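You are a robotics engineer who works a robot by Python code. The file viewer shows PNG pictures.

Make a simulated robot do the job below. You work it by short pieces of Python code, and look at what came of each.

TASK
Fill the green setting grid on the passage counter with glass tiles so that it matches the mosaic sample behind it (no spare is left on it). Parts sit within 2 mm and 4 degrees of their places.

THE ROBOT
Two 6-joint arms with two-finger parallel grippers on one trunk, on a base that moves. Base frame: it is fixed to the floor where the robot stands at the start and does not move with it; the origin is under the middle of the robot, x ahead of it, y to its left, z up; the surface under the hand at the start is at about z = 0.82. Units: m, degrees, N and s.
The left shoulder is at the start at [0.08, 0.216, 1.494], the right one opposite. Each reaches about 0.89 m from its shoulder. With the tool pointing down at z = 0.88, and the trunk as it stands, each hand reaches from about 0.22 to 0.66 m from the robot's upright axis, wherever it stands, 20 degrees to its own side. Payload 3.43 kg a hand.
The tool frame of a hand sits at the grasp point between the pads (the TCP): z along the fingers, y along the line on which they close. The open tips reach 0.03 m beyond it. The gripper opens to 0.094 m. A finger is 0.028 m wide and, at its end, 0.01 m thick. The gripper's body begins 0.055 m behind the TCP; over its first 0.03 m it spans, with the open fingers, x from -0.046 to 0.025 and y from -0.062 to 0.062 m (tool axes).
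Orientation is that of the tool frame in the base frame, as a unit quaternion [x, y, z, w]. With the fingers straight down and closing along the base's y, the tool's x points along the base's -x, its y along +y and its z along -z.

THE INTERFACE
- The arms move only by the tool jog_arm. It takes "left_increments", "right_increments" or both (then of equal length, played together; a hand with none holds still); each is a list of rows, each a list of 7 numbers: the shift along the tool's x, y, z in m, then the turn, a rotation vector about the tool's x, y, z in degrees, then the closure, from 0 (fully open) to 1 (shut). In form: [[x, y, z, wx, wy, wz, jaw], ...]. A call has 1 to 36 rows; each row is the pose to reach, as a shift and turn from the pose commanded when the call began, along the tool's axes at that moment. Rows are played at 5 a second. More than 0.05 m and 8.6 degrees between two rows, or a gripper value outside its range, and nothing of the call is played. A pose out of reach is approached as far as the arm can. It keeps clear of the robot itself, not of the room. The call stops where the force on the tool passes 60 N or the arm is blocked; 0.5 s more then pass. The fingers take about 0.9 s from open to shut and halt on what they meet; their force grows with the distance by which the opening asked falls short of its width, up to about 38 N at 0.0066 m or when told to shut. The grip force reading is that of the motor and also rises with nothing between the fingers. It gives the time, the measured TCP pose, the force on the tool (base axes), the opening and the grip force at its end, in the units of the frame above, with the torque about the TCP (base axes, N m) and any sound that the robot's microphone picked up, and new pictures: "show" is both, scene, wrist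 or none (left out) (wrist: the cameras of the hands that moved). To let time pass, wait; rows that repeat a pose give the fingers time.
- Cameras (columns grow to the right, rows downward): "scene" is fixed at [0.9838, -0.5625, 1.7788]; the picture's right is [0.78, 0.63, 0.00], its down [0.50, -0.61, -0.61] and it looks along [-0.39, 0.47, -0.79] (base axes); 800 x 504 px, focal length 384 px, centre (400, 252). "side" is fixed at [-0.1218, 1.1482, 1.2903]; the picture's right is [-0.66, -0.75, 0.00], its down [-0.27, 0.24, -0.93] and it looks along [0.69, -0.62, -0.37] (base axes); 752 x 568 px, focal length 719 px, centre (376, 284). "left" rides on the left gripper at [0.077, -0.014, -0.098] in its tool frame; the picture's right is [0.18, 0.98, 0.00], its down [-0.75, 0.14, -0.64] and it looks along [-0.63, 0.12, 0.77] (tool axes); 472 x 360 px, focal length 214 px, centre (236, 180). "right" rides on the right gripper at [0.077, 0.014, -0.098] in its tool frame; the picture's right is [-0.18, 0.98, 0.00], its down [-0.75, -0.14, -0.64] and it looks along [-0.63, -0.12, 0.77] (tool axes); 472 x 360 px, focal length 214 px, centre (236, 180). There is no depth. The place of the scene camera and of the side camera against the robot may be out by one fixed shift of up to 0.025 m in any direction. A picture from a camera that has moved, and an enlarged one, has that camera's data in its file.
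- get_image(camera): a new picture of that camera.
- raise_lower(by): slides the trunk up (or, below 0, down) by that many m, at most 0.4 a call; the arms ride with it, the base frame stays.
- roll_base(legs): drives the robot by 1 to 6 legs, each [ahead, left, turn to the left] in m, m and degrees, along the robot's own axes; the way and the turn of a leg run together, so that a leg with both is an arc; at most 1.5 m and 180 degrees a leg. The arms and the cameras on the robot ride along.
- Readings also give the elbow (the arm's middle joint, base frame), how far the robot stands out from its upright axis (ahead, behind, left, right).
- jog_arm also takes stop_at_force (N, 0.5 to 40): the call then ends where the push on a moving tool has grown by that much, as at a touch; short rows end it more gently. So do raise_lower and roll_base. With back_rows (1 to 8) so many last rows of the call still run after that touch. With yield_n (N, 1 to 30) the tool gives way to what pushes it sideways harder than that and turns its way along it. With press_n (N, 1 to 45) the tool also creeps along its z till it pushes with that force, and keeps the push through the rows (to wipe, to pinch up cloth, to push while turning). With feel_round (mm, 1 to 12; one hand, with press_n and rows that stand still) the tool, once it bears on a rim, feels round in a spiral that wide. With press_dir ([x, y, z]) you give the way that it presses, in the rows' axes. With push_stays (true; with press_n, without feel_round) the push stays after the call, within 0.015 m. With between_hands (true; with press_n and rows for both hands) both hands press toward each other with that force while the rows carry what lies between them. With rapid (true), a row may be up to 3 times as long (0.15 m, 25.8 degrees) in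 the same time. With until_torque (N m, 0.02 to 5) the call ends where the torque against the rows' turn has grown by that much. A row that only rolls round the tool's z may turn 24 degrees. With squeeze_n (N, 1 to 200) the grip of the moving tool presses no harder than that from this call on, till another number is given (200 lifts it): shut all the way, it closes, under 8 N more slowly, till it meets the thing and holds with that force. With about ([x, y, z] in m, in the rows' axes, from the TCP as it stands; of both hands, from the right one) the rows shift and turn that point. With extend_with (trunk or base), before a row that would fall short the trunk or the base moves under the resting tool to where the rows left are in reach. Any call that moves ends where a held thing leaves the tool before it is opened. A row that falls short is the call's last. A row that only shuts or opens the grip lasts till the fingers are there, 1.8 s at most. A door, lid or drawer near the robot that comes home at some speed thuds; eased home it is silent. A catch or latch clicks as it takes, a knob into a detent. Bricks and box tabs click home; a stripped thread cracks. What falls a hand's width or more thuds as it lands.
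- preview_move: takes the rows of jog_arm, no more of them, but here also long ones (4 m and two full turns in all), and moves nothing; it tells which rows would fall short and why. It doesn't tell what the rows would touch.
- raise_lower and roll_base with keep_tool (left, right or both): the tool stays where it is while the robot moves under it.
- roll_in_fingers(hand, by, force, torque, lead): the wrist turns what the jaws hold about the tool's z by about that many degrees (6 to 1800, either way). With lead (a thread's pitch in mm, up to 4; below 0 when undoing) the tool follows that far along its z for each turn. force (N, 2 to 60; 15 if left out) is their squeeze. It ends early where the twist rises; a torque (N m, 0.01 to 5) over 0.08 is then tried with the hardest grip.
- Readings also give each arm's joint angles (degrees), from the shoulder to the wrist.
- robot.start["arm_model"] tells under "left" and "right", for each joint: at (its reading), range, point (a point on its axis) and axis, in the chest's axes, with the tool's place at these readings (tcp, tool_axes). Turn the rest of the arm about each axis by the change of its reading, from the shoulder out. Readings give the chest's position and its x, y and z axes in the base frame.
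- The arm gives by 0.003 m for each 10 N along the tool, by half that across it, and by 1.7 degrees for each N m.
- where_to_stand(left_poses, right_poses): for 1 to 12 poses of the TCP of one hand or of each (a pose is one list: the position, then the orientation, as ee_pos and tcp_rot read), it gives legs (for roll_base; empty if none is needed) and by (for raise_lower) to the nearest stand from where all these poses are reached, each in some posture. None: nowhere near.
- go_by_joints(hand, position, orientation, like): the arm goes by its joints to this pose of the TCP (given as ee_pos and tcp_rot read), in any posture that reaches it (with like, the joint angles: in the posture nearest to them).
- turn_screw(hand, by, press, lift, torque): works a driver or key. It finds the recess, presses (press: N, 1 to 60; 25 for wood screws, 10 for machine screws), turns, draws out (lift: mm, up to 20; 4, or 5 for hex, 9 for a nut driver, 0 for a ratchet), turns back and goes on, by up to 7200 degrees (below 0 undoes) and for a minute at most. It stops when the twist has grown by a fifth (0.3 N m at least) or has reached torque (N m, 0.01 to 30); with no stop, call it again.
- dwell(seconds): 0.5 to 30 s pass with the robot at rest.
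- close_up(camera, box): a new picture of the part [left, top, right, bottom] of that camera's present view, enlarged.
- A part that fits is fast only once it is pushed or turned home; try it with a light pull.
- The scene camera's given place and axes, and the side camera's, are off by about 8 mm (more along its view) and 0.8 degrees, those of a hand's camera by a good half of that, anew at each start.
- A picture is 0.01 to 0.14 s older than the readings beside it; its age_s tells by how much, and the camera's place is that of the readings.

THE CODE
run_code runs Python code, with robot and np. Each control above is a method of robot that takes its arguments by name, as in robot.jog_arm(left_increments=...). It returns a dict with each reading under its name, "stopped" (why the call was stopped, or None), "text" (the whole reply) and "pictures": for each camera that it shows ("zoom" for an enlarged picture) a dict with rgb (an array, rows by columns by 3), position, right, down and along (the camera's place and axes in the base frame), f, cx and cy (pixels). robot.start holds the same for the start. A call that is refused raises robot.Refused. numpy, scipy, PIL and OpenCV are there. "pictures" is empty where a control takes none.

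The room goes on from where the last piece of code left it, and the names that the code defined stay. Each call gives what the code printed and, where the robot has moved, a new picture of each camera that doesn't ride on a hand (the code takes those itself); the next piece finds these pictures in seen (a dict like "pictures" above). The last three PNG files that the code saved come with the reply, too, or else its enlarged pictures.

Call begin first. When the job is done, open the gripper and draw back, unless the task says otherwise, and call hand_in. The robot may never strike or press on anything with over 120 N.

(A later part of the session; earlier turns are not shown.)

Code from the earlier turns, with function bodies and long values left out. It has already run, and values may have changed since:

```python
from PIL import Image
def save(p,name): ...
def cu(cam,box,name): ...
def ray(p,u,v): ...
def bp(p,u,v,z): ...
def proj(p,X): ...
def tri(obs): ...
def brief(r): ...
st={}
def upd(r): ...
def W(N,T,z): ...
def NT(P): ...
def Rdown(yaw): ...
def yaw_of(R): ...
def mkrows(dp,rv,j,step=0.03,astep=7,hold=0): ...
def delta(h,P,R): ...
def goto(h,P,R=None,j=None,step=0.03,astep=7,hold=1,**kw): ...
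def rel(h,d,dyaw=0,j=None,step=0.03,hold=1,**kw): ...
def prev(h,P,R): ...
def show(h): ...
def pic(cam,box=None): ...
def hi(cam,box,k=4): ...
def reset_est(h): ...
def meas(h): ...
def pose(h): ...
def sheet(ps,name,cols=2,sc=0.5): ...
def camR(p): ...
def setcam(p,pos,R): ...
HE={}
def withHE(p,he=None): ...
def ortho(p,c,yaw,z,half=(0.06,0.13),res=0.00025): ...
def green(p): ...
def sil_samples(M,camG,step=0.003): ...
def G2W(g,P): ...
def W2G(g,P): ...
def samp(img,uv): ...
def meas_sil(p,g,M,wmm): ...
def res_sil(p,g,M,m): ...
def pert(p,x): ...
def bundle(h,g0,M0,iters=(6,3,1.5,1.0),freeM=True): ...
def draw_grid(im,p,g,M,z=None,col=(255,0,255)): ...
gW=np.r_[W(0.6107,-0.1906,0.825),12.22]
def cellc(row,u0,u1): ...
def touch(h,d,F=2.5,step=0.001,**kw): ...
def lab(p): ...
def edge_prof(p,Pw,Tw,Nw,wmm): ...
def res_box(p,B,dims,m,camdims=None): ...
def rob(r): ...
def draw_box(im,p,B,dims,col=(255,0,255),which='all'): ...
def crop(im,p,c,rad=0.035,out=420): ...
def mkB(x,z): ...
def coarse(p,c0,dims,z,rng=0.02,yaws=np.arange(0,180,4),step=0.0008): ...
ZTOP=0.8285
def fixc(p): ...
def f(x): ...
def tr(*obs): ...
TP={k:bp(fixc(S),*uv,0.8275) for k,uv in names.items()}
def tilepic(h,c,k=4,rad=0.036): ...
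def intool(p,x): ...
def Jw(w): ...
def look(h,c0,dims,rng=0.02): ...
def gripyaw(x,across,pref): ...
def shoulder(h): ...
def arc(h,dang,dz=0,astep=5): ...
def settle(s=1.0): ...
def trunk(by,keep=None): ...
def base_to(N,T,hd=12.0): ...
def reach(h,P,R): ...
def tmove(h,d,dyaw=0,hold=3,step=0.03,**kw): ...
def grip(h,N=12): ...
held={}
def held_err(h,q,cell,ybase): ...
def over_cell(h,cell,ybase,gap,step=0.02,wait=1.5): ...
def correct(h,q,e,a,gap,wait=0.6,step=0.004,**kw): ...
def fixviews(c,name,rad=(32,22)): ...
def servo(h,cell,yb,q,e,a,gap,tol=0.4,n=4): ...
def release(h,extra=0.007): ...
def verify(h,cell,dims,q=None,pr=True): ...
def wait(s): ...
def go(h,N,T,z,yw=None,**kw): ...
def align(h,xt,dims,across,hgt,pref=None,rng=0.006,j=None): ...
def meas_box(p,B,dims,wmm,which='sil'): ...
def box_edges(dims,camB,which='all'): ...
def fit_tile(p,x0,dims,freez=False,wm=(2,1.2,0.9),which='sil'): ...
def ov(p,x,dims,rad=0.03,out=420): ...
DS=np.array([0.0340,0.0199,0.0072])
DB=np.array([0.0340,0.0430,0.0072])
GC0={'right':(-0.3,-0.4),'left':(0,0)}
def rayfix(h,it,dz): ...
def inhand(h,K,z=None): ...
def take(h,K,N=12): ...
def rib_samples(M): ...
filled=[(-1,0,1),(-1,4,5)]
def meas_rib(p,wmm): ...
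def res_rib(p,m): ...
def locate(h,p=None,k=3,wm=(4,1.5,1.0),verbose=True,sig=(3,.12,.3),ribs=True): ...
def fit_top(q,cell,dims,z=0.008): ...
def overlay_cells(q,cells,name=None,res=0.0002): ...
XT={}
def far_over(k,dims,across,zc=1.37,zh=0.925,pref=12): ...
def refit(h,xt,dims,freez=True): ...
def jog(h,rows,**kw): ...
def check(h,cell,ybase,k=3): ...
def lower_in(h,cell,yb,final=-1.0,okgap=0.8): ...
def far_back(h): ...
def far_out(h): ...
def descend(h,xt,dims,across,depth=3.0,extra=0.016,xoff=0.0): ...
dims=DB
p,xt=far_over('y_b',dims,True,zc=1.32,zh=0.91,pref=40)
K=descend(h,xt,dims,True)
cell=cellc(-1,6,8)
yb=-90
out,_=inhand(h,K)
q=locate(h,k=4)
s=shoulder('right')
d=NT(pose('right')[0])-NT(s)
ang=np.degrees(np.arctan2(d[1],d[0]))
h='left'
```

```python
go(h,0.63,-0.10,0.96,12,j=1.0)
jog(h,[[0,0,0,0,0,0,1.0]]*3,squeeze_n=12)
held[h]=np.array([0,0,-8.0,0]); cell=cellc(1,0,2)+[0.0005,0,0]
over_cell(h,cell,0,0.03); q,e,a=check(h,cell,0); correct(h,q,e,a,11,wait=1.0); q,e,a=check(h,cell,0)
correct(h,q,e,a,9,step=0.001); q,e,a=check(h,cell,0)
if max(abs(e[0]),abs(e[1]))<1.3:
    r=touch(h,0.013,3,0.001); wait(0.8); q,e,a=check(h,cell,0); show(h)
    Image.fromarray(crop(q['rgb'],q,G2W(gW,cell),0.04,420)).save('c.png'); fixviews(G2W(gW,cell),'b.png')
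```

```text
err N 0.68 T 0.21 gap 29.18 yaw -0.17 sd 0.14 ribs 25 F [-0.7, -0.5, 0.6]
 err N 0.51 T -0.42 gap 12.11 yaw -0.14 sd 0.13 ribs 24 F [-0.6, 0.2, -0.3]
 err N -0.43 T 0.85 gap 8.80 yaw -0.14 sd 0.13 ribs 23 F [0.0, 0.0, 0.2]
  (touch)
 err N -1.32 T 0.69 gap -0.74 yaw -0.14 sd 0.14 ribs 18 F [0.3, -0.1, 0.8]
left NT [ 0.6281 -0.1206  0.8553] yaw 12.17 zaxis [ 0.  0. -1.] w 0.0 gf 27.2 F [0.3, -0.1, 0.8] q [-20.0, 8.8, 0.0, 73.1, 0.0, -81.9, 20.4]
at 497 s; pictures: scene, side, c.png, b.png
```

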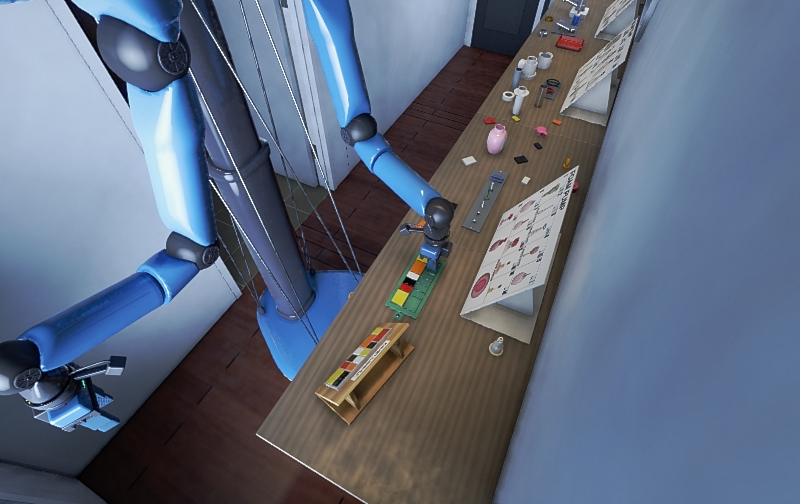

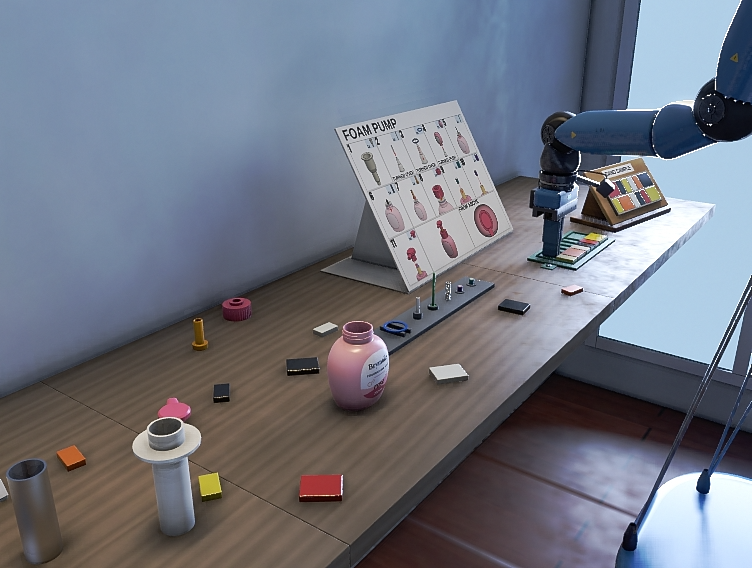

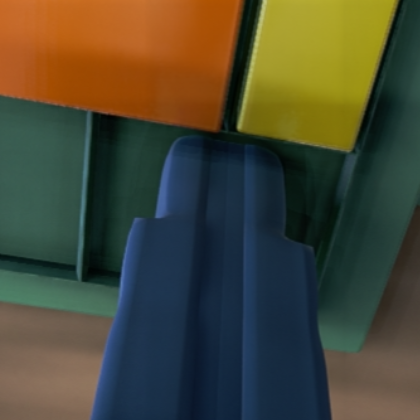

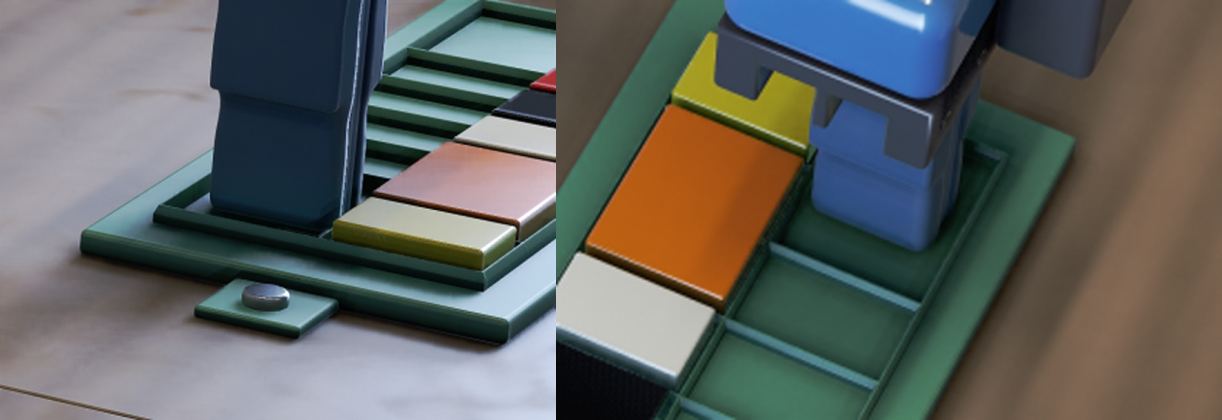

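```python
HE['left']=(HE['left'][0]+[0,0,0.00074],HE['left'][1])
tmove(h,[0,0,-12],step=0.002,hold=0); tmove(h,[0,0,-70]); 
go(h,0.60,-0.25,1.02,12,j=0.0); go(h,0.57,-0.40,1.05,-35); wait(1.5); show(h)
psamp=withHE(hi(h,[0,0,472,212],3)); save(psamp,'a.png')
go(h,0.60,-0.20,1.02,12); go(h,0.59,0.09,0.95,12); wait(1.5)
pw=withHE(hi(h,[0,0,472,212],3)); save(pw,'b.png')
for k,dd in(('o_s1',DS),('k_b1',DB)):
    x,sc=coarse(pw,TP[k],dd,ZTOP,0.012); XT[k]=np.r_[x,ZTOP]; print(k,NT(np.r_[x[:2],0])[:2],x[2],'across yaw',gripyaw(x,True,12),'along',gripyaw(x,False,12),sc)
```

```text
left NT [ 0.5701 -0.4005  1.0511] yaw -34.83 zaxis [ 0.0007 -0.0013 -1.    ] w 0.0939 gf 0.0 F [0.7, 0.1, 0.4] q [-52.6, 29.8, 0.0, 77.1, 0.0, -106.9, 6.0]
o_s1 [0.5314 0.0176] 112.0 across yaw 22.0 along -68.0 7.0403295
k_b1 [0.5752 0.141 ] 108.0 across yaw 18.0 along -72.0 4.3650904
at 512 s; pictures: scene, side, a.png, b.png
```

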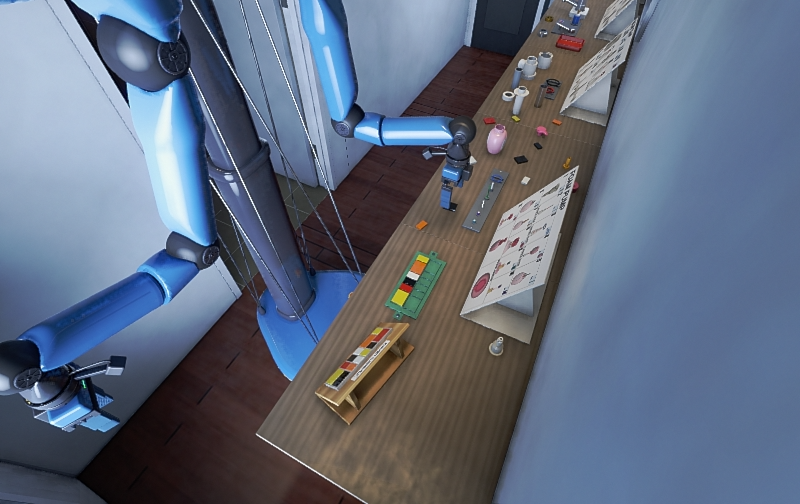

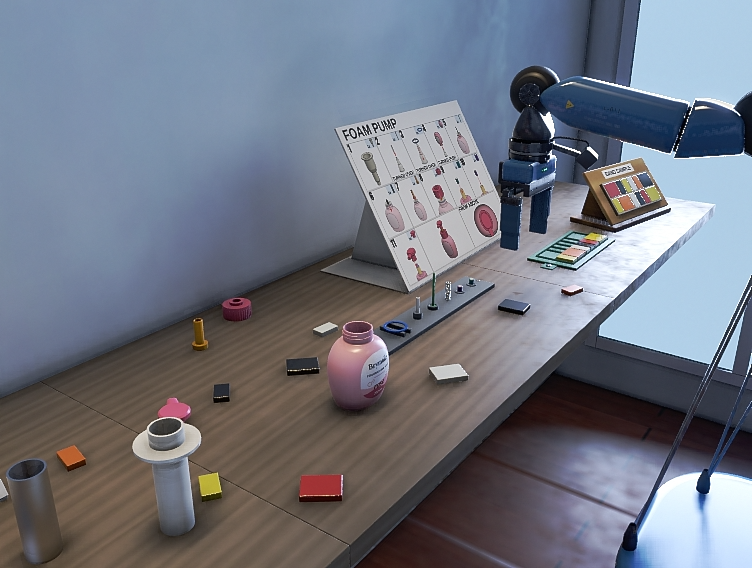

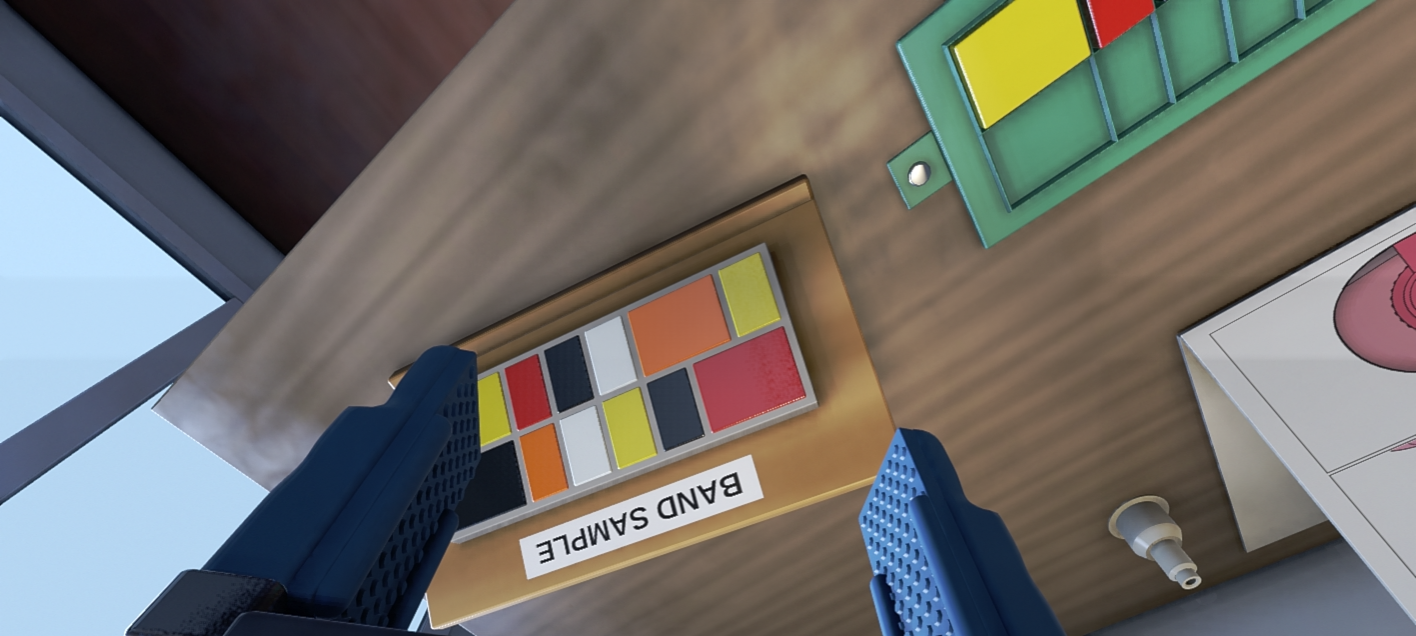

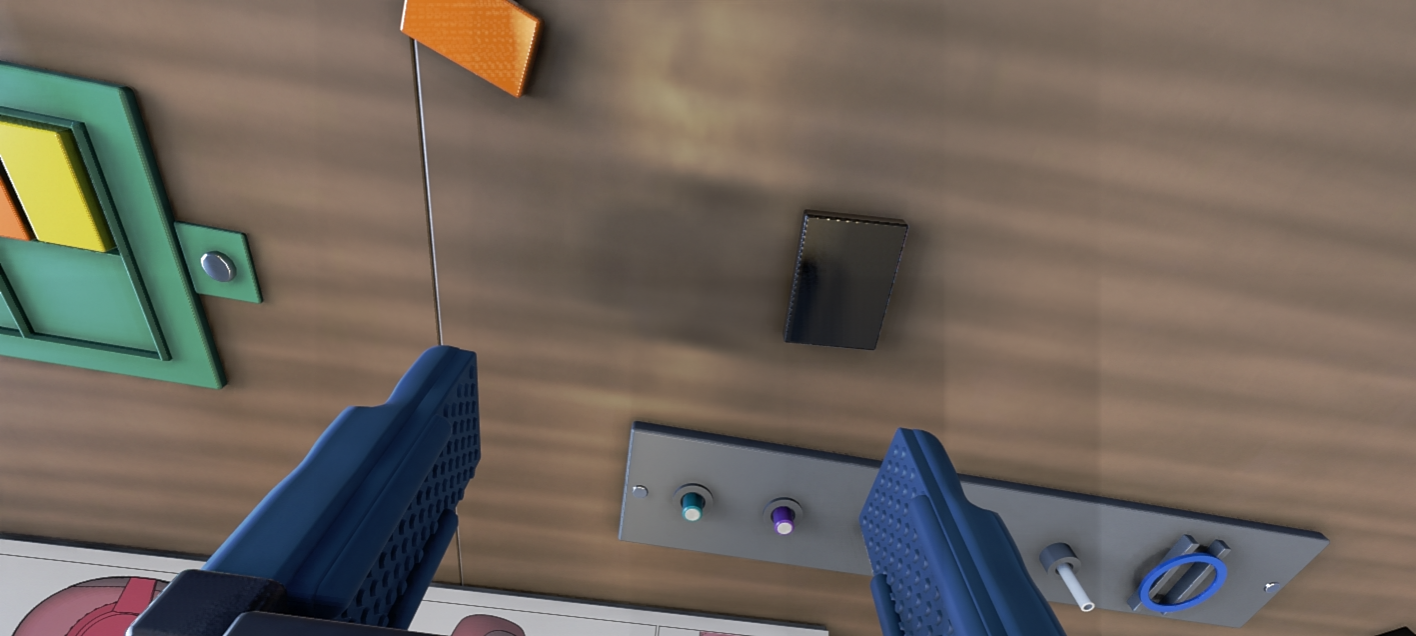

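```python
dims=DB; xt=XT['k_b1']
go(h,0.575,0.141,0.92,-72,j=Jw(0.059)); wait(1)
p,xt=look(h,xt,dims,0.008)
K=descend(h,xt,dims,False); take(h,K); show(h)
```

```text
tile NT [0.5747 0.1421] yaw 107.5 score 5.8 (55, 35)
OFF: None [ 2.4 -2.6 -0. ]
tile NT [0.5775 0.1403] yaw 107.7 score 5.9 (55, 35)
 in tool [ 0.85  0.93 35.01  0.25]
tile NT [0.5761 0.1415] yaw 107.6 score 5.4 (53, 29)
 in tool [ 0.86 -0.65  9.26 -0.24]
  (touch)
 refit in tool [-2.68 -0.33 -7.81 -0.36] (46, 44) ztop 0.8273 read z 0.8495
 bias -0.19
 refit in tool [  6.67   1.21 -11.97   0.25] (44, 42) ztop 0.8371 read z 0.8556
 refit in tool [ 0.36  0.89 -5.61 -0.26] (46, 43) ztop 0.8380 read z 0.8621
 refit in tool [-7.82 -1.11  6.06  0.18] (43, 42) ztop 0.8285 read z 0.8640
 refit in tool [ 0.25  0.48 -1.17 -0.31] (51, 43) ztop 0.8284 read z 0.8564
 refit in tool [ 2.46 -0.39 -2.8   0.01] (40, 37) ztop 0.8288 read z 0.8561
 refit in tool [-2.52  0.17 -1.83  0.13] (46, 41) ztop 0.8278 read z 0.8576
 before grip [-2.4   0.16 -2.01  0.13]
Traceback (most recent call last):
  File "code54", line 5, in <module>
    K=descend(h,xt,dims,False); take(h,K); show(h)
  File "code47", line 19, in descend
    assert abs(it[2]+depth)<0.7
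           ^^^^^^^^^^^^^^^^^^^^
AssertionError
at 538 s; pictures: scene, side, a.png
```

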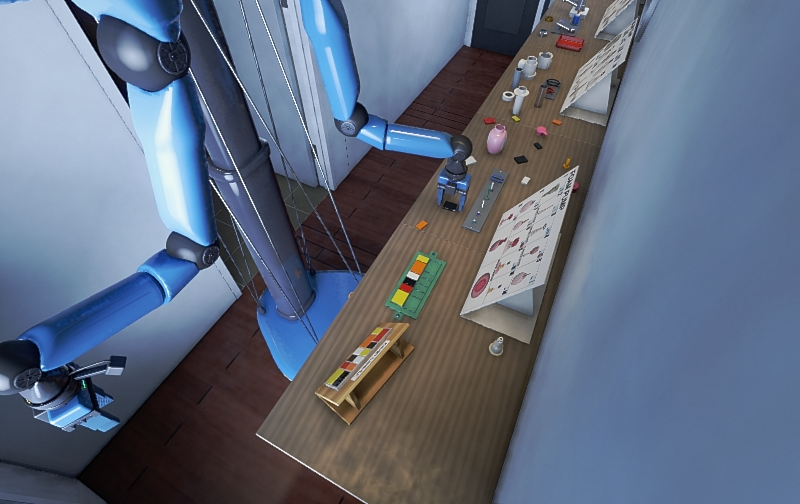

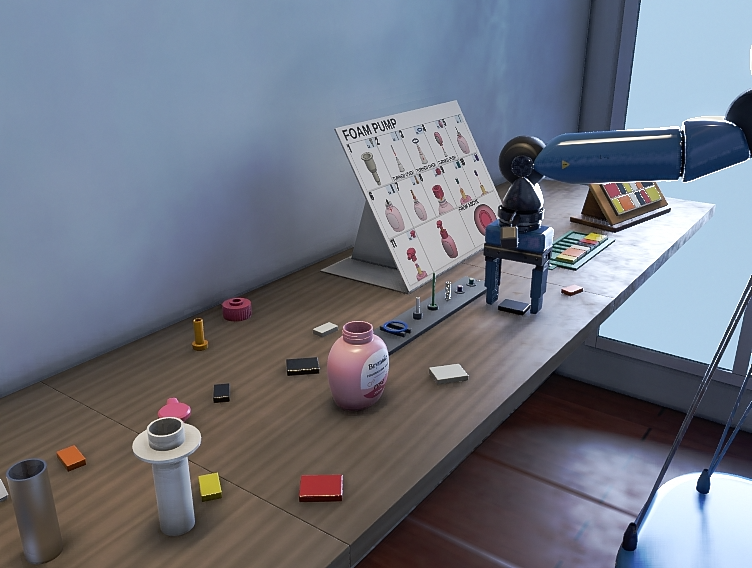

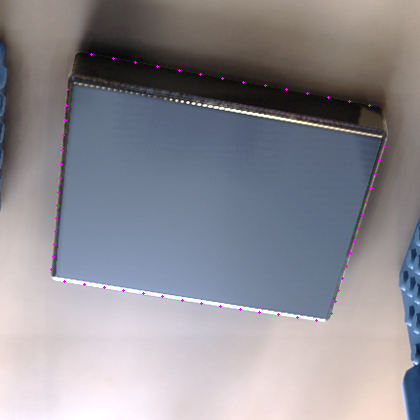

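```python
p=tilepic(h,np.r_[xt[:2],ZTOP],5,0.045)
x,sc=coarse(p,xt,dims,ZTOP,0.006)
xa,nn=fit_tile(p,np.r_[x,ZTOP],dims,False,(1.2,0.8)); print(intool(p,xa),nn)
xb,nn=fit_tile(p,xa,dims,True,(0.8,0.6)); print(intool(p,xb),nn,xb[3],st['left_ee_pos'],pose(h)[0])
sheet([ov(p,xa,dims,0.033,620),ov(p,xb,dims,0.033,620)],'a.png',2,1)
```

```text
[-2.0076  0.147  -2.5002  0.2517] (45, 37)
[-2.5991  0.1565 -1.7351  0.1419] (45, 45) 0.8277348879275619 [0.5324, 0.2587, 0.8576] [0.5326 0.2592 0.856 ]
at 538 s; pictures: a.png
```

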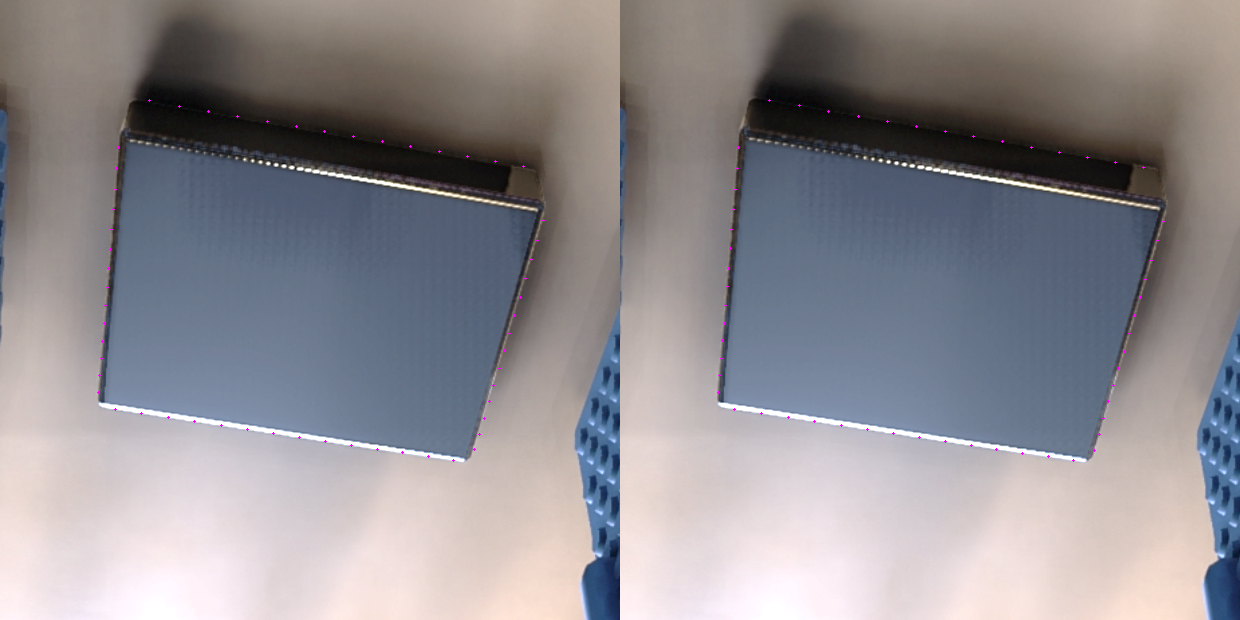

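```python
def refit(h,xt,dims,freez=True):
    p=tilepic(h,np.r_[xt[:2],ZTOP],5,0.045)
    x,sc=coarse(p,xt,dims,ZTOP,0.006,yaws=np.arange(xt[2]-2,xt[2]+2.1,1.0))
    x,nn=fit_tile(p,np.r_[x,ZTOP],dims,False,(1.2,0.8)); x,nn=fit_tile(p,x,dims,True,(0.8,0.6))
    print(' refit in tool',intool(p,x).round(2),nn,'ztop %.4f'%x[3],'read z %.4f'%st[h+'_ee_pos'][2])
    assert abs(x[3]-ZTOP)<0.003
    return p,x
def finish(h,pa,xa,dims,across,b,depth=3.0,xoff=0.0):
    it=intool(pa,xa); pb,xb=pa,xa
    for i in range(7):
        it=rayfix(h,it,b)
        if abs(it[2]+depth)<0.3 and abs(it[0]-xoff)<1.5 and abs(it[1]-GC0[h][0])<0.9: break
        g=0.6
        tmove(h,[g*(it[0]-xoff),g*(it[1]-GC0[h][0]),(it[2]+depth)*(0.8 if i else 1)],(it[3]-GC0[h][1]) if abs(it[3]-GC0[h][1])>0.7 else 0); wait(0.5)
        pb,xb=refit(h,xa,dims); it=intool(pb,xb)
    else: it=rayfix(h,it,b)
    print(' before grip',it.round(2)); assert abs(it[2]+depth)<0.6
    return dict(it=it,b=b,x=xb,ims=[ov(pa,xa,dims),ov(pb,xb,dims)],dims=dims,across=across)
def descend(h,xt,dims,across,depth=3.0,extra=0.016,xoff=0.0):
    wd=dims[0] if across else dims[1]
    p,xt=align(h,xt,dims,across,0.035,j=Jw(wd+extra))
    p,xt=align(h,xt,dims,across,0.008); it=intool(p,xt)
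    assert abs(it[1])<3.5 and abs(it[3])<2
    tmove(h,[0.6*it[0]-xoff,0.6*it[1],0],it[3]); 
    r=touch(h,0.020,3.0,0.001); wait(0.6); assert r['stopped']
    pa,xa=refit(h,xt,dims); it=intool(pa,xa); b=-8.0-it[2]
    print(' bias %.2f'%b); Image.fromarray(ov(pa,xa,dims)).save('a.png')
    assert abs(b)<1.6
    return finish(h,pa,xa,dims,across,b,depth,xoff)
K=finish(h,p,xb,dims,False,-0.19); take(h,K); show(h)
# where the grip centres a tile, for this hand
tp,tR=pose(h); H=held[h]; c=tp+tR.apply(H[:3]*1e-3+[0,0,.03]); p=tilepic(h,c,5,0.045)
x,nn=fit_tile(p,np.r_[c[:2],yaw_of(tR),c[2]],dims,False,(1.2,0.8)); print(intool(p,x),nn)
Image.fromarray(ov(p,x,dims,0.033,620)).save('b.png')
```

```text
refit in tool [-1.03  0.05 -2.36  0.25] (45, 43) ztop 0.8272 read z 0.8554
 refit in tool [-0.73  0.14 -4.09  0.25] (47, 43) ztop 0.8284 read z 0.8532
 refit in tool [ 0.3  -0.32 -3.37  0.23] (46, 42) ztop 0.8286 read z 0.8537
 refit in tool [-0.6  -0.01 -2.59  0.18] (46, 44) ztop 0.8282 read z 0.8553
 before grip [-0.48 -0.02 -2.78  0.18]
grip w 0.0426 gf 10.3 F [-0.5, 0.3, -0.3]
 in hand [-0.38  0.   -2.78 -0.13] res by edge [np.float64(0.02), np.float64(-0.01)] 28 28 w 0.0426
left NT [0.5755 0.1405 0.8927] yaw -72.77 zaxis [-0.002  -0.0025 -1.    ] w 0.0426 gf 10.3 F [-0.5, -0.4, 0.6] q [20.8, -1.0, 0.0, 91.5, 0.2, -90.6, -105.5]
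[-0.403   0.1193 -2.7837 -0.0047] (56, 42)
at 551 s; pictures: scene, side, a.png, b.png
```

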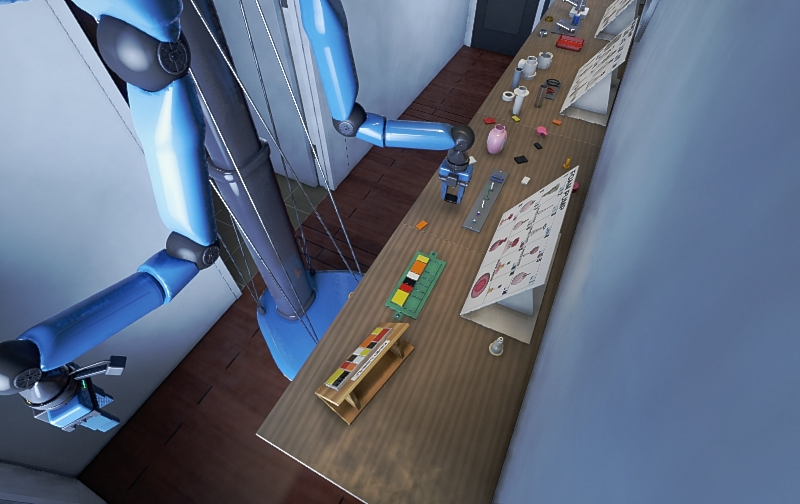

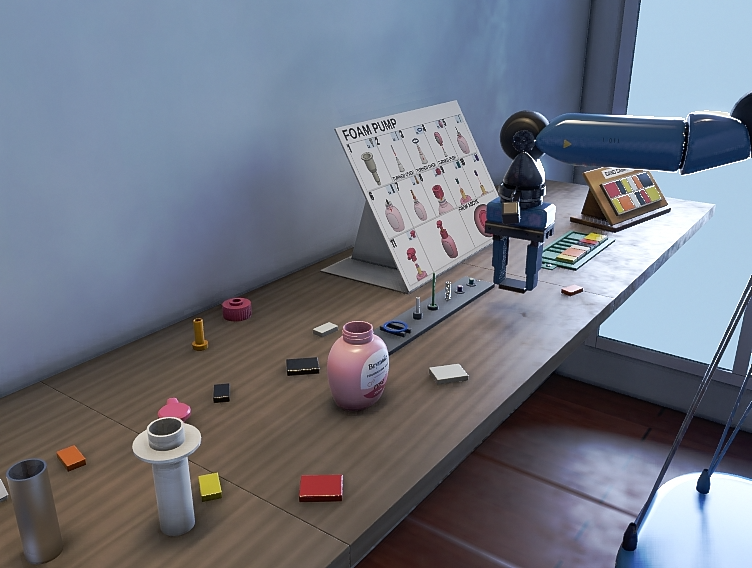

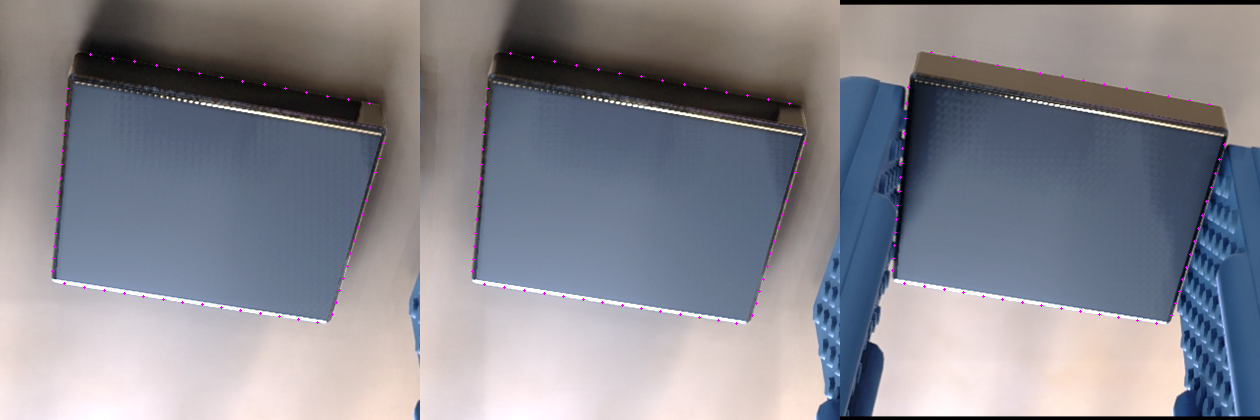

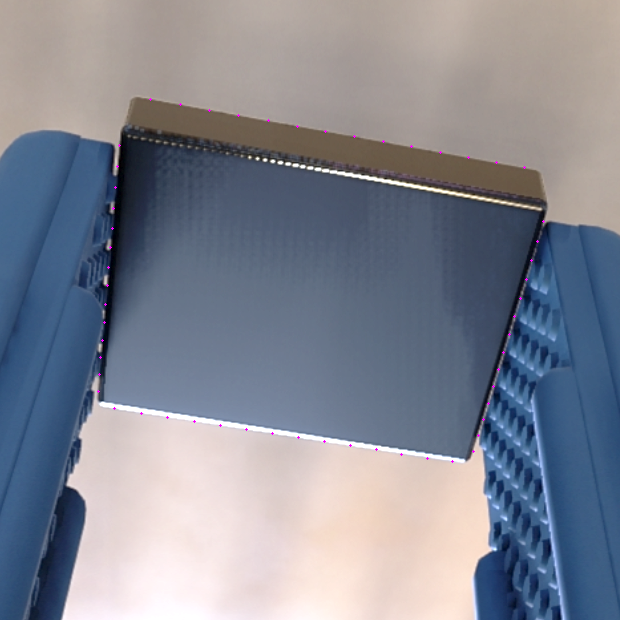

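```python
GC0['left']=(0.1,-0.05)
held[h]=np.array([-0.4,0.1,-2.78,-0.05])
go(h,0.58,0.10,0.92,step=0.02); go(h,0.62,-0.15,0.92,12,step=0.02)
cell=cellc(1,6,8); yb=0
over_cell(h,cell,yb,0.03); out,_=inhand(h,K)
q,e,a=lower_in(h,cell,yb)
fixviews(G2W(gW,cell),'b.png')
```

```text
in hand [-0.22  0.1  -2.78 -0.13] res by edge [np.float64(0.05), np.float64(-0.07)] 28 28 w 0.0426
 err N -0.72 T -0.17 gap 29.38 yaw -0.01 sd 0.22 ribs 12 F [0.2, -0.6, 0.3]
 err N -0.57 T -0.44 gap 10.81 yaw -0.01 sd 0.16 ribs 3 F [-1.0, -0.2, 0.5]
 err N 0.32 T -0.19 gap 6.92 yaw -0.01 sd 0.14 ribs 5 F [0.1, -0.4, 0.1]
 err N -0.05 T 0.62 gap 4.51 yaw -0.01 sd 0.14 ribs 4 F [-0.5, 0.4, -0.8]
 err N -0.01 T 0.60 gap 4.52 yaw -0.01 sd 0.14 ribs 5 F [0.3, 0.4, -0.4]
 err N -0.37 T -0.83 gap 5.12 yaw -0.01 sd 0.15 ribs 3 F [-0.3, -0.6, -0.2]
 err N 0.65 T -0.50 gap 4.75 yaw -0.01 sd 0.14 ribs 5 F [0.5, 0.3, -0.9]
 err N 0.32 T 0.31 gap 5.41 yaw -0.01 sd 0.14 ribs 5 F [-1.0, 0.9, -0.1]
 err N -0.42 T 0.21 gap 2.98 yaw 0.00 sd 0.14 ribs 3 F [0.0, 0.4, -0.1]
  (touch)
 err N -0.01 T 0.49 gap 0.10 yaw -0.01 sd 0.14 ribs 3 F [-0.5, -0.2, 0.8]
at 575 s; pictures: scene, side, b.png
```

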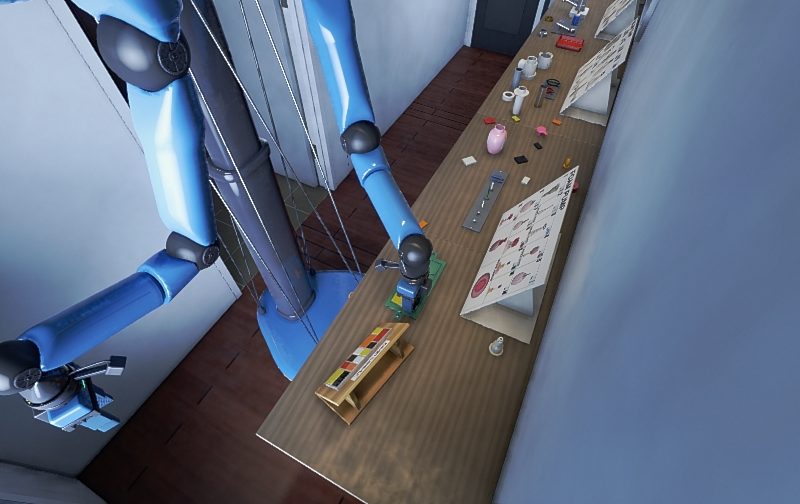

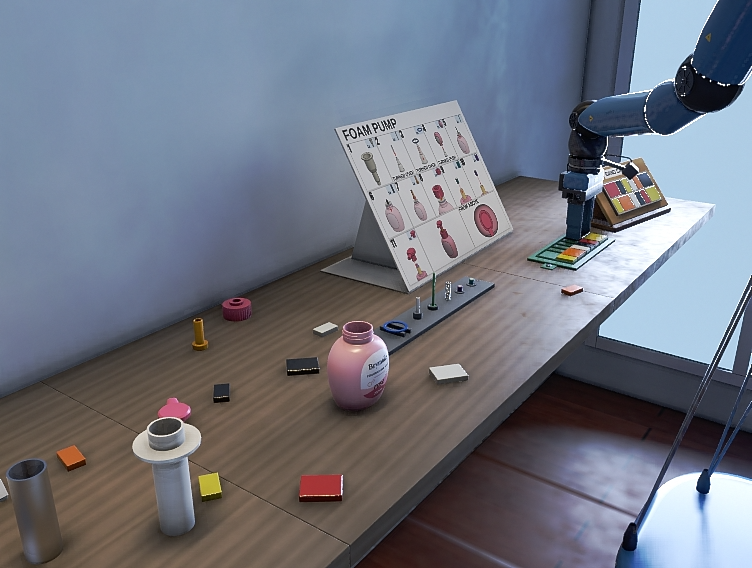

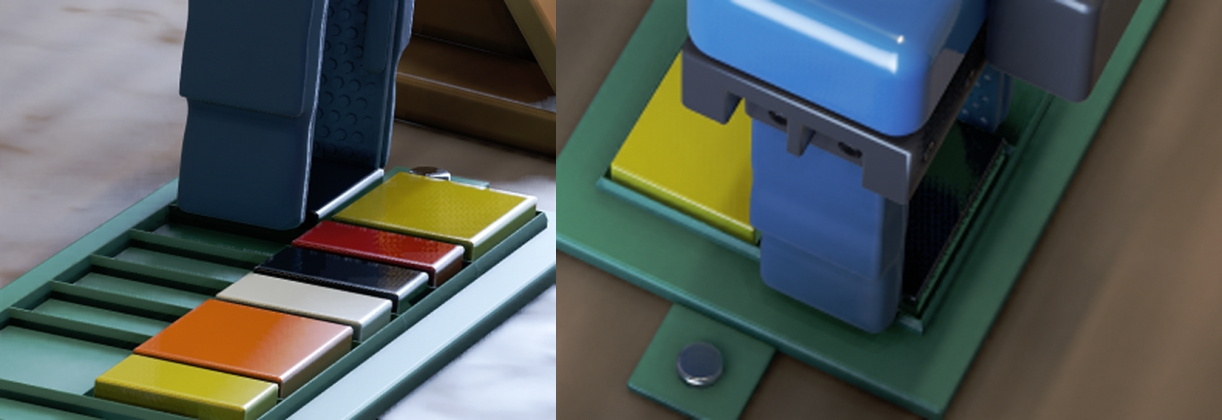

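```python
release(h); filled.append((1,6,8))
dims=DS; xt=XT['o_s1']
go(h,0.58,-0.10,0.93,-20); go(h,0.530,0.017,0.92,-68,j=Jw(0.036)); wait(1.5)
p,xt=look(h,xt,dims,0.012)
K=descend(h,xt,dims,False,depth=2.7); take(h,K); show(h)
```

```text
open w 0.0496
tile NT [0.5276 0.0167] yaw 85.4 score 7.9 (44, 43)
tile NT [0.5277 0.0171] yaw 85.7 score 8.5 (56, 46)
 in tool [ 0.11 -0.   34.73  0.25]
tile NT [0.5277 0.0162] yaw 85.5 score 8.0 (56, 49)
 in tool [-0.86  0.95  8.04 -0.36]
  (touch)
 refit in tool [-0.01 -0.39 -7.37  0.04] (56, 55) ztop 0.8274 read z 0.8500
 bias -0.63
 refit in tool [ 0.1   0.16 -1.69  0.08] (56, 54) ztop 0.8267 read z 0.8548
 refit in tool [ 0.11  0.17 -1.75  0.07] (56, 54) ztop 0.8265 read z 0.8548
 refit in tool [-0.53 -0.64 -3.01  0.06] (56, 55) ztop 0.8275 read z 0.8543
 refit in tool [-0.54  0.69 -2.2  -0.01] (56, 55) ztop 0.8275 read z 0.8558
 before grip [-0.14  0.64 -2.84 -0.01]
grip w 0.0195 gf 10.7 F [-0.2, -0.7, -0.9]
 in hand [-0.07  0.1  -2.84 -0.03] res by edge [np.float64(-0.12), np.float64(0.08)] 27 27 w 0.0195
left NT [0.5268 0.0179 0.8925] yaw -94.54 zaxis [ 0.0072 -0.0015 -1.    ] w 0.0195 gf 10.3 F [0.0, -0.6, 0.3] q [0.1, -12.5, 0.0, 102.9, 0.1, -90.0, -106.6]
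at 607 s; pictures: scene, side, a.png
```

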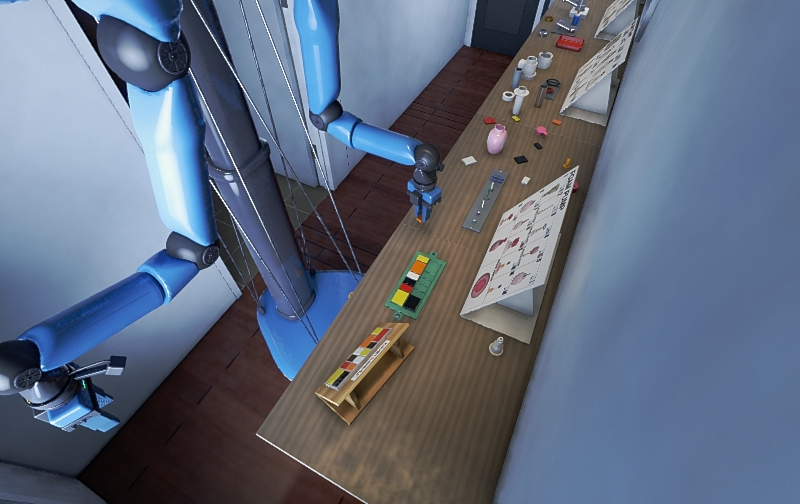

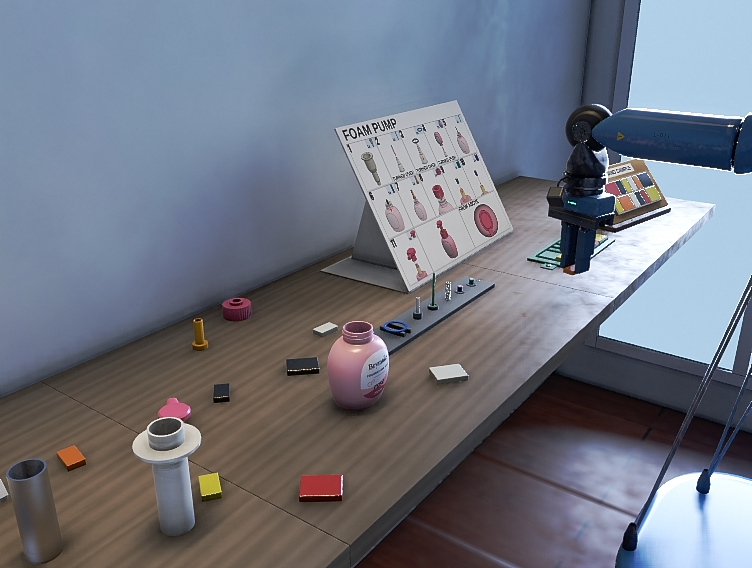

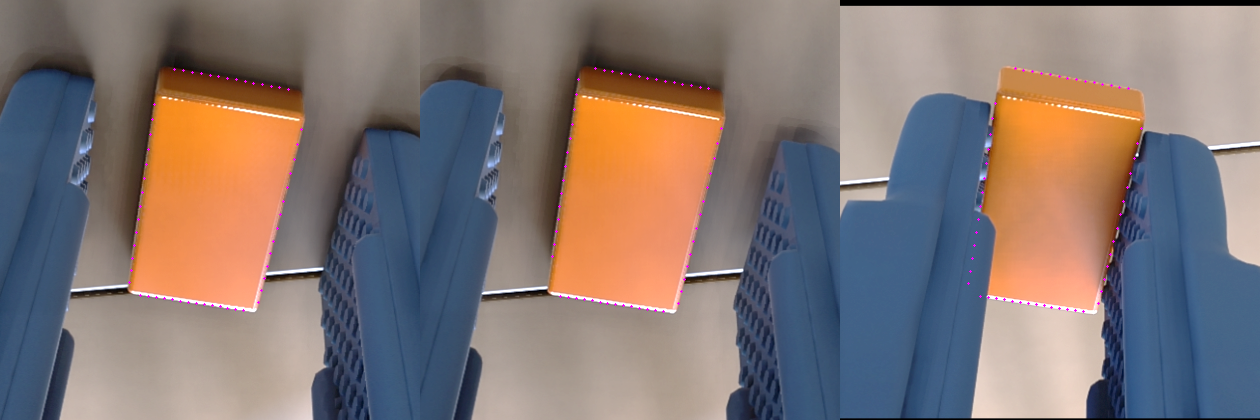

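```python
held[h]=np.array([-0.1,0.1,-2.84,-0.05])
go(h,0.55,0.0,0.92,-60,step=0.02); go(h,0.62,-0.15,0.92,12,step=0.02)
cell=cellc(1,5,6); yb=0
over_cell(h,cell,yb,0.03); out,_=inhand(h,K)
if abs(out[0]-held[h][0])<0.8: held[h][0]=(out[0]+held[h][0])/2
q,e,a=lower_in(h,cell,yb,final=2.0,okgap=3.2)
fixviews(G2W(gW,cell),'b.png'); Image.fromarray(crop(q['rgb'],q,G2W(gW,cell),0.04,420)).save('c.png')
```

```text
in hand [ 0.    0.1  -2.84  0.1 ] res by edge [np.float64(0.06), np.float64(-0.06)] 27 27 w 0.0195
 err N -1.93 T -0.70 gap 30.75 yaw -0.28 sd 0.14 ribs 10 F [0.2, 0.2, 0.2]
 err N 1.02 T 0.60 gap 9.90 yaw 0.24 sd 0.12 ribs 9 F [-0.1, 0.5, -0.8]
 err N 1.21 T 0.41 gap 6.03 yaw -0.26 sd 0.11 ribs 9 F [0.9, -0.1, 0.0]
 err N -0.46 T -0.72 gap 5.36 yaw 0.24 sd 0.11 ribs 9 F [-0.7, -0.2, -0.9]
 err N -0.96 T 0.49 gap 4.90 yaw -0.26 sd 0.11 ribs 9 F [0.4, 0.1, 0.2]
 err N 0.52 T -0.08 gap 5.55 yaw 0.24 sd 0.11 ribs 9 F [-0.5, -0.2, 0.0]
 err N 0.58 T -0.18 gap 4.96 yaw 0.24 sd 0.11 ribs 9 F [-0.8, 0.0, -0.2]
 err N -0.68 T 0.19 gap 4.63 yaw -0.26 sd 0.11 ribs 9 F [-0.2, 0.2, -0.6]
  (touch)
 err N 0.06 T -0.53 gap 2.87 yaw -0.25 sd 0.11 ribs 9 F [0.0, 0.4, 0.9]
at 628 s; pictures: scene, side, b.png, c.png
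```

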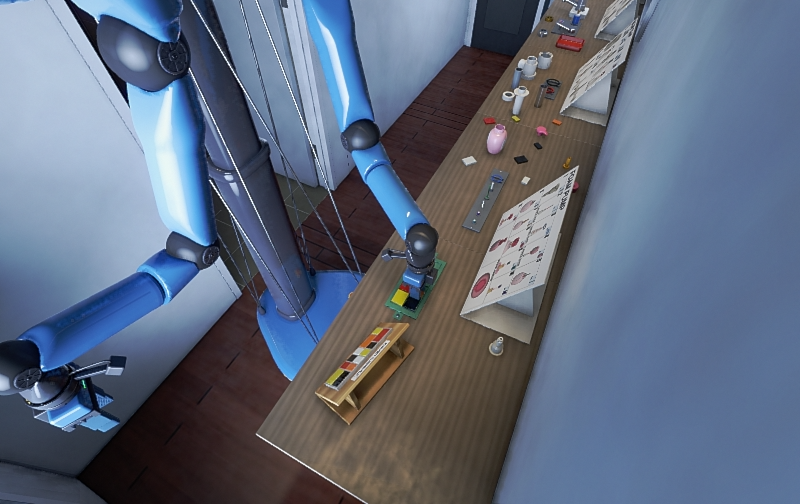

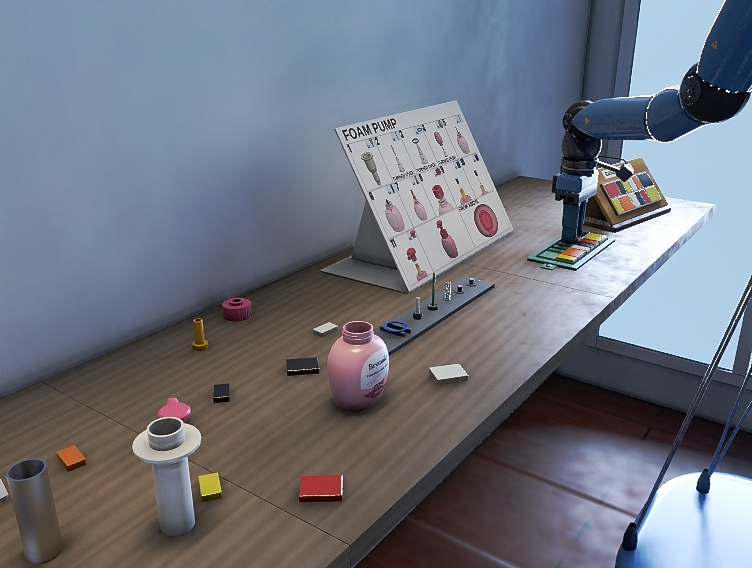

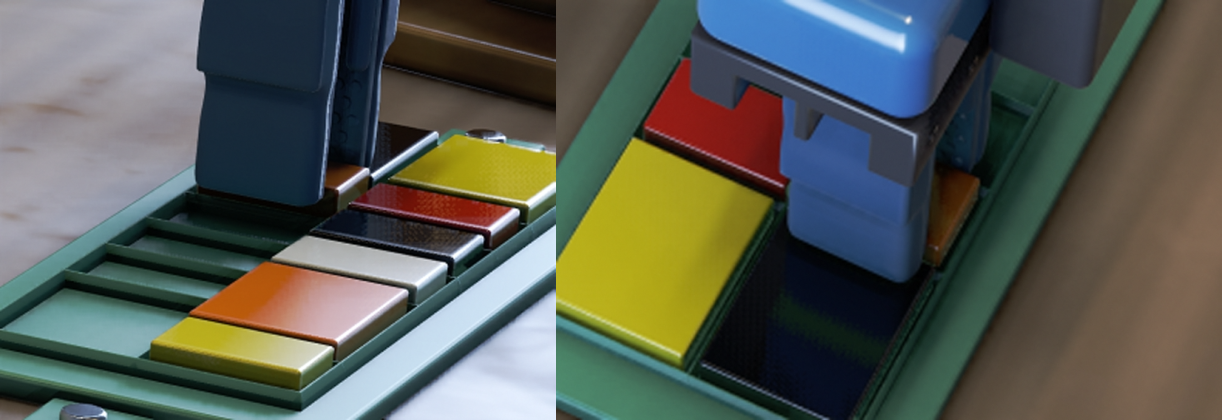

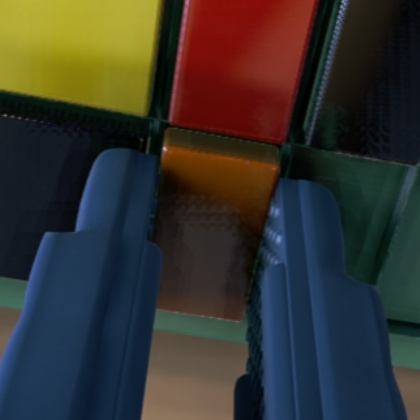

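```python
release(h); filled.append((1,5,6))
fixviews(G2W(gW,cell),'b.png')
go(h,0.65,-0.19,0.96,2); wait(1.5)
q=locate(h,k=4); overlay_cells(q,filled,'a.png')
```

```text
open w 0.0261
 loc corr [-0.44  0.22  0.33  0.03  0.12 -0.2 ] sd [0.28 0.29 0.12] n 82 rms 0.12 ribs 20 (np.float64(-0.07), np.float64(0.08))
at 635 s; pictures: scene, side, b.png, a.png
```

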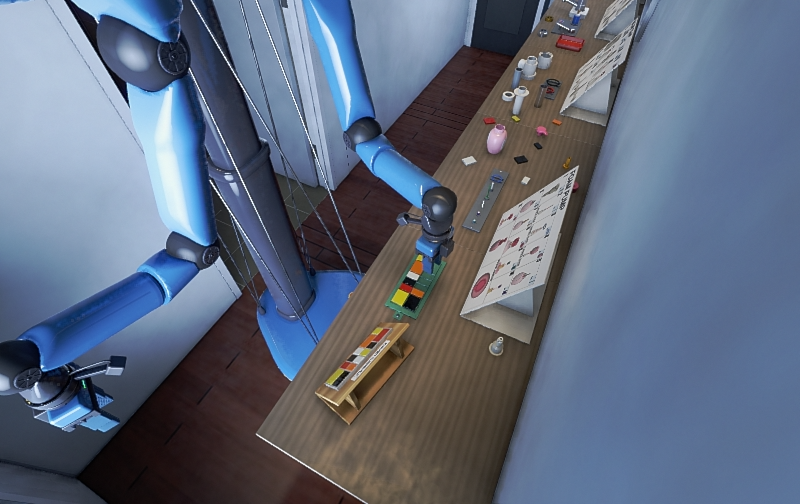

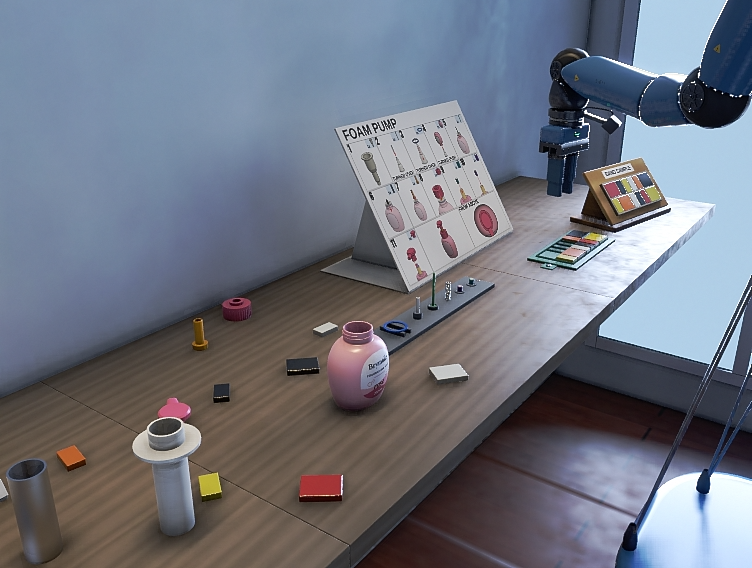

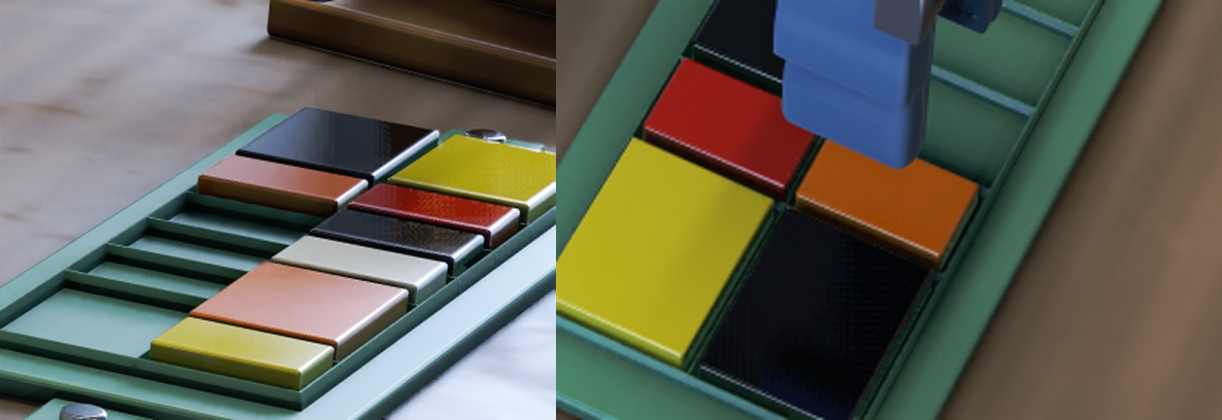

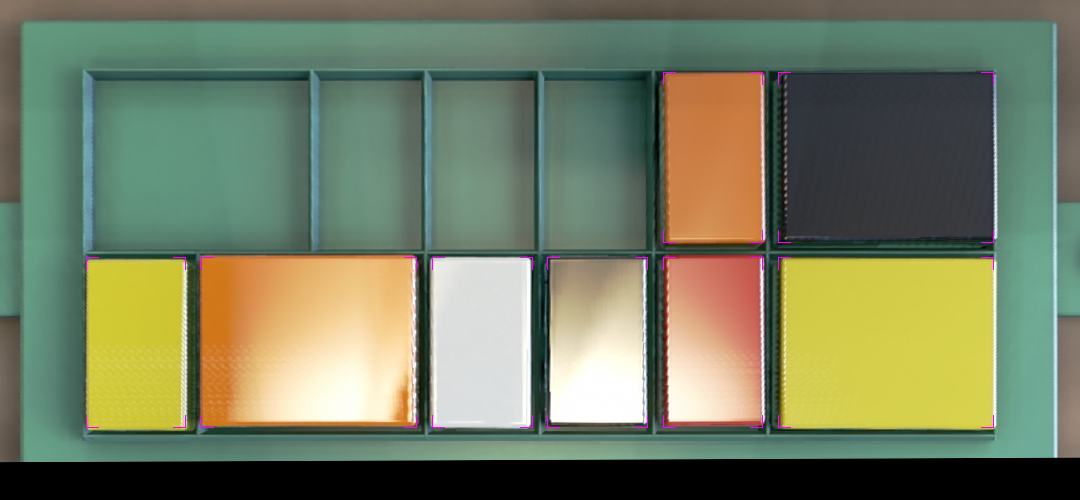

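```python
go(h,0.65,0.0,1.02,12,j=0.0)
base_to(0.17,0.42); show(h); show('right')
go(h,0.66,0.66,1.03,2); wait(1.5)
pwA=withHE(hi(h,[0,0,472,212],3)); save(pwA,'a.png')
```

```text
base [0.1695 0.4203] 11.8
left NT [0.6478 0.6214 1.0219] yaw 12.29 zaxis [ 0.0024 -0.0038 -1.    ] w 0.094 gf 0.0 F [1.1, -0.9, 0.8] q [-2.2, 8.5, 0.0, 103.5, 0.2, -111.9, 2.5]
right NT [ 0.265  -0.2102  1.0203] yaw -102.59 zaxis [ 0.0006 -0.0072 -1.    ] w 0.0403 gf 0.1 F [0.8, 0.3, 0.3] q [87.9, 10.9, 0.0, 100.0, -0.2, -110.3, 26.7]
at 646 s; pictures: scene, side, a.png
```

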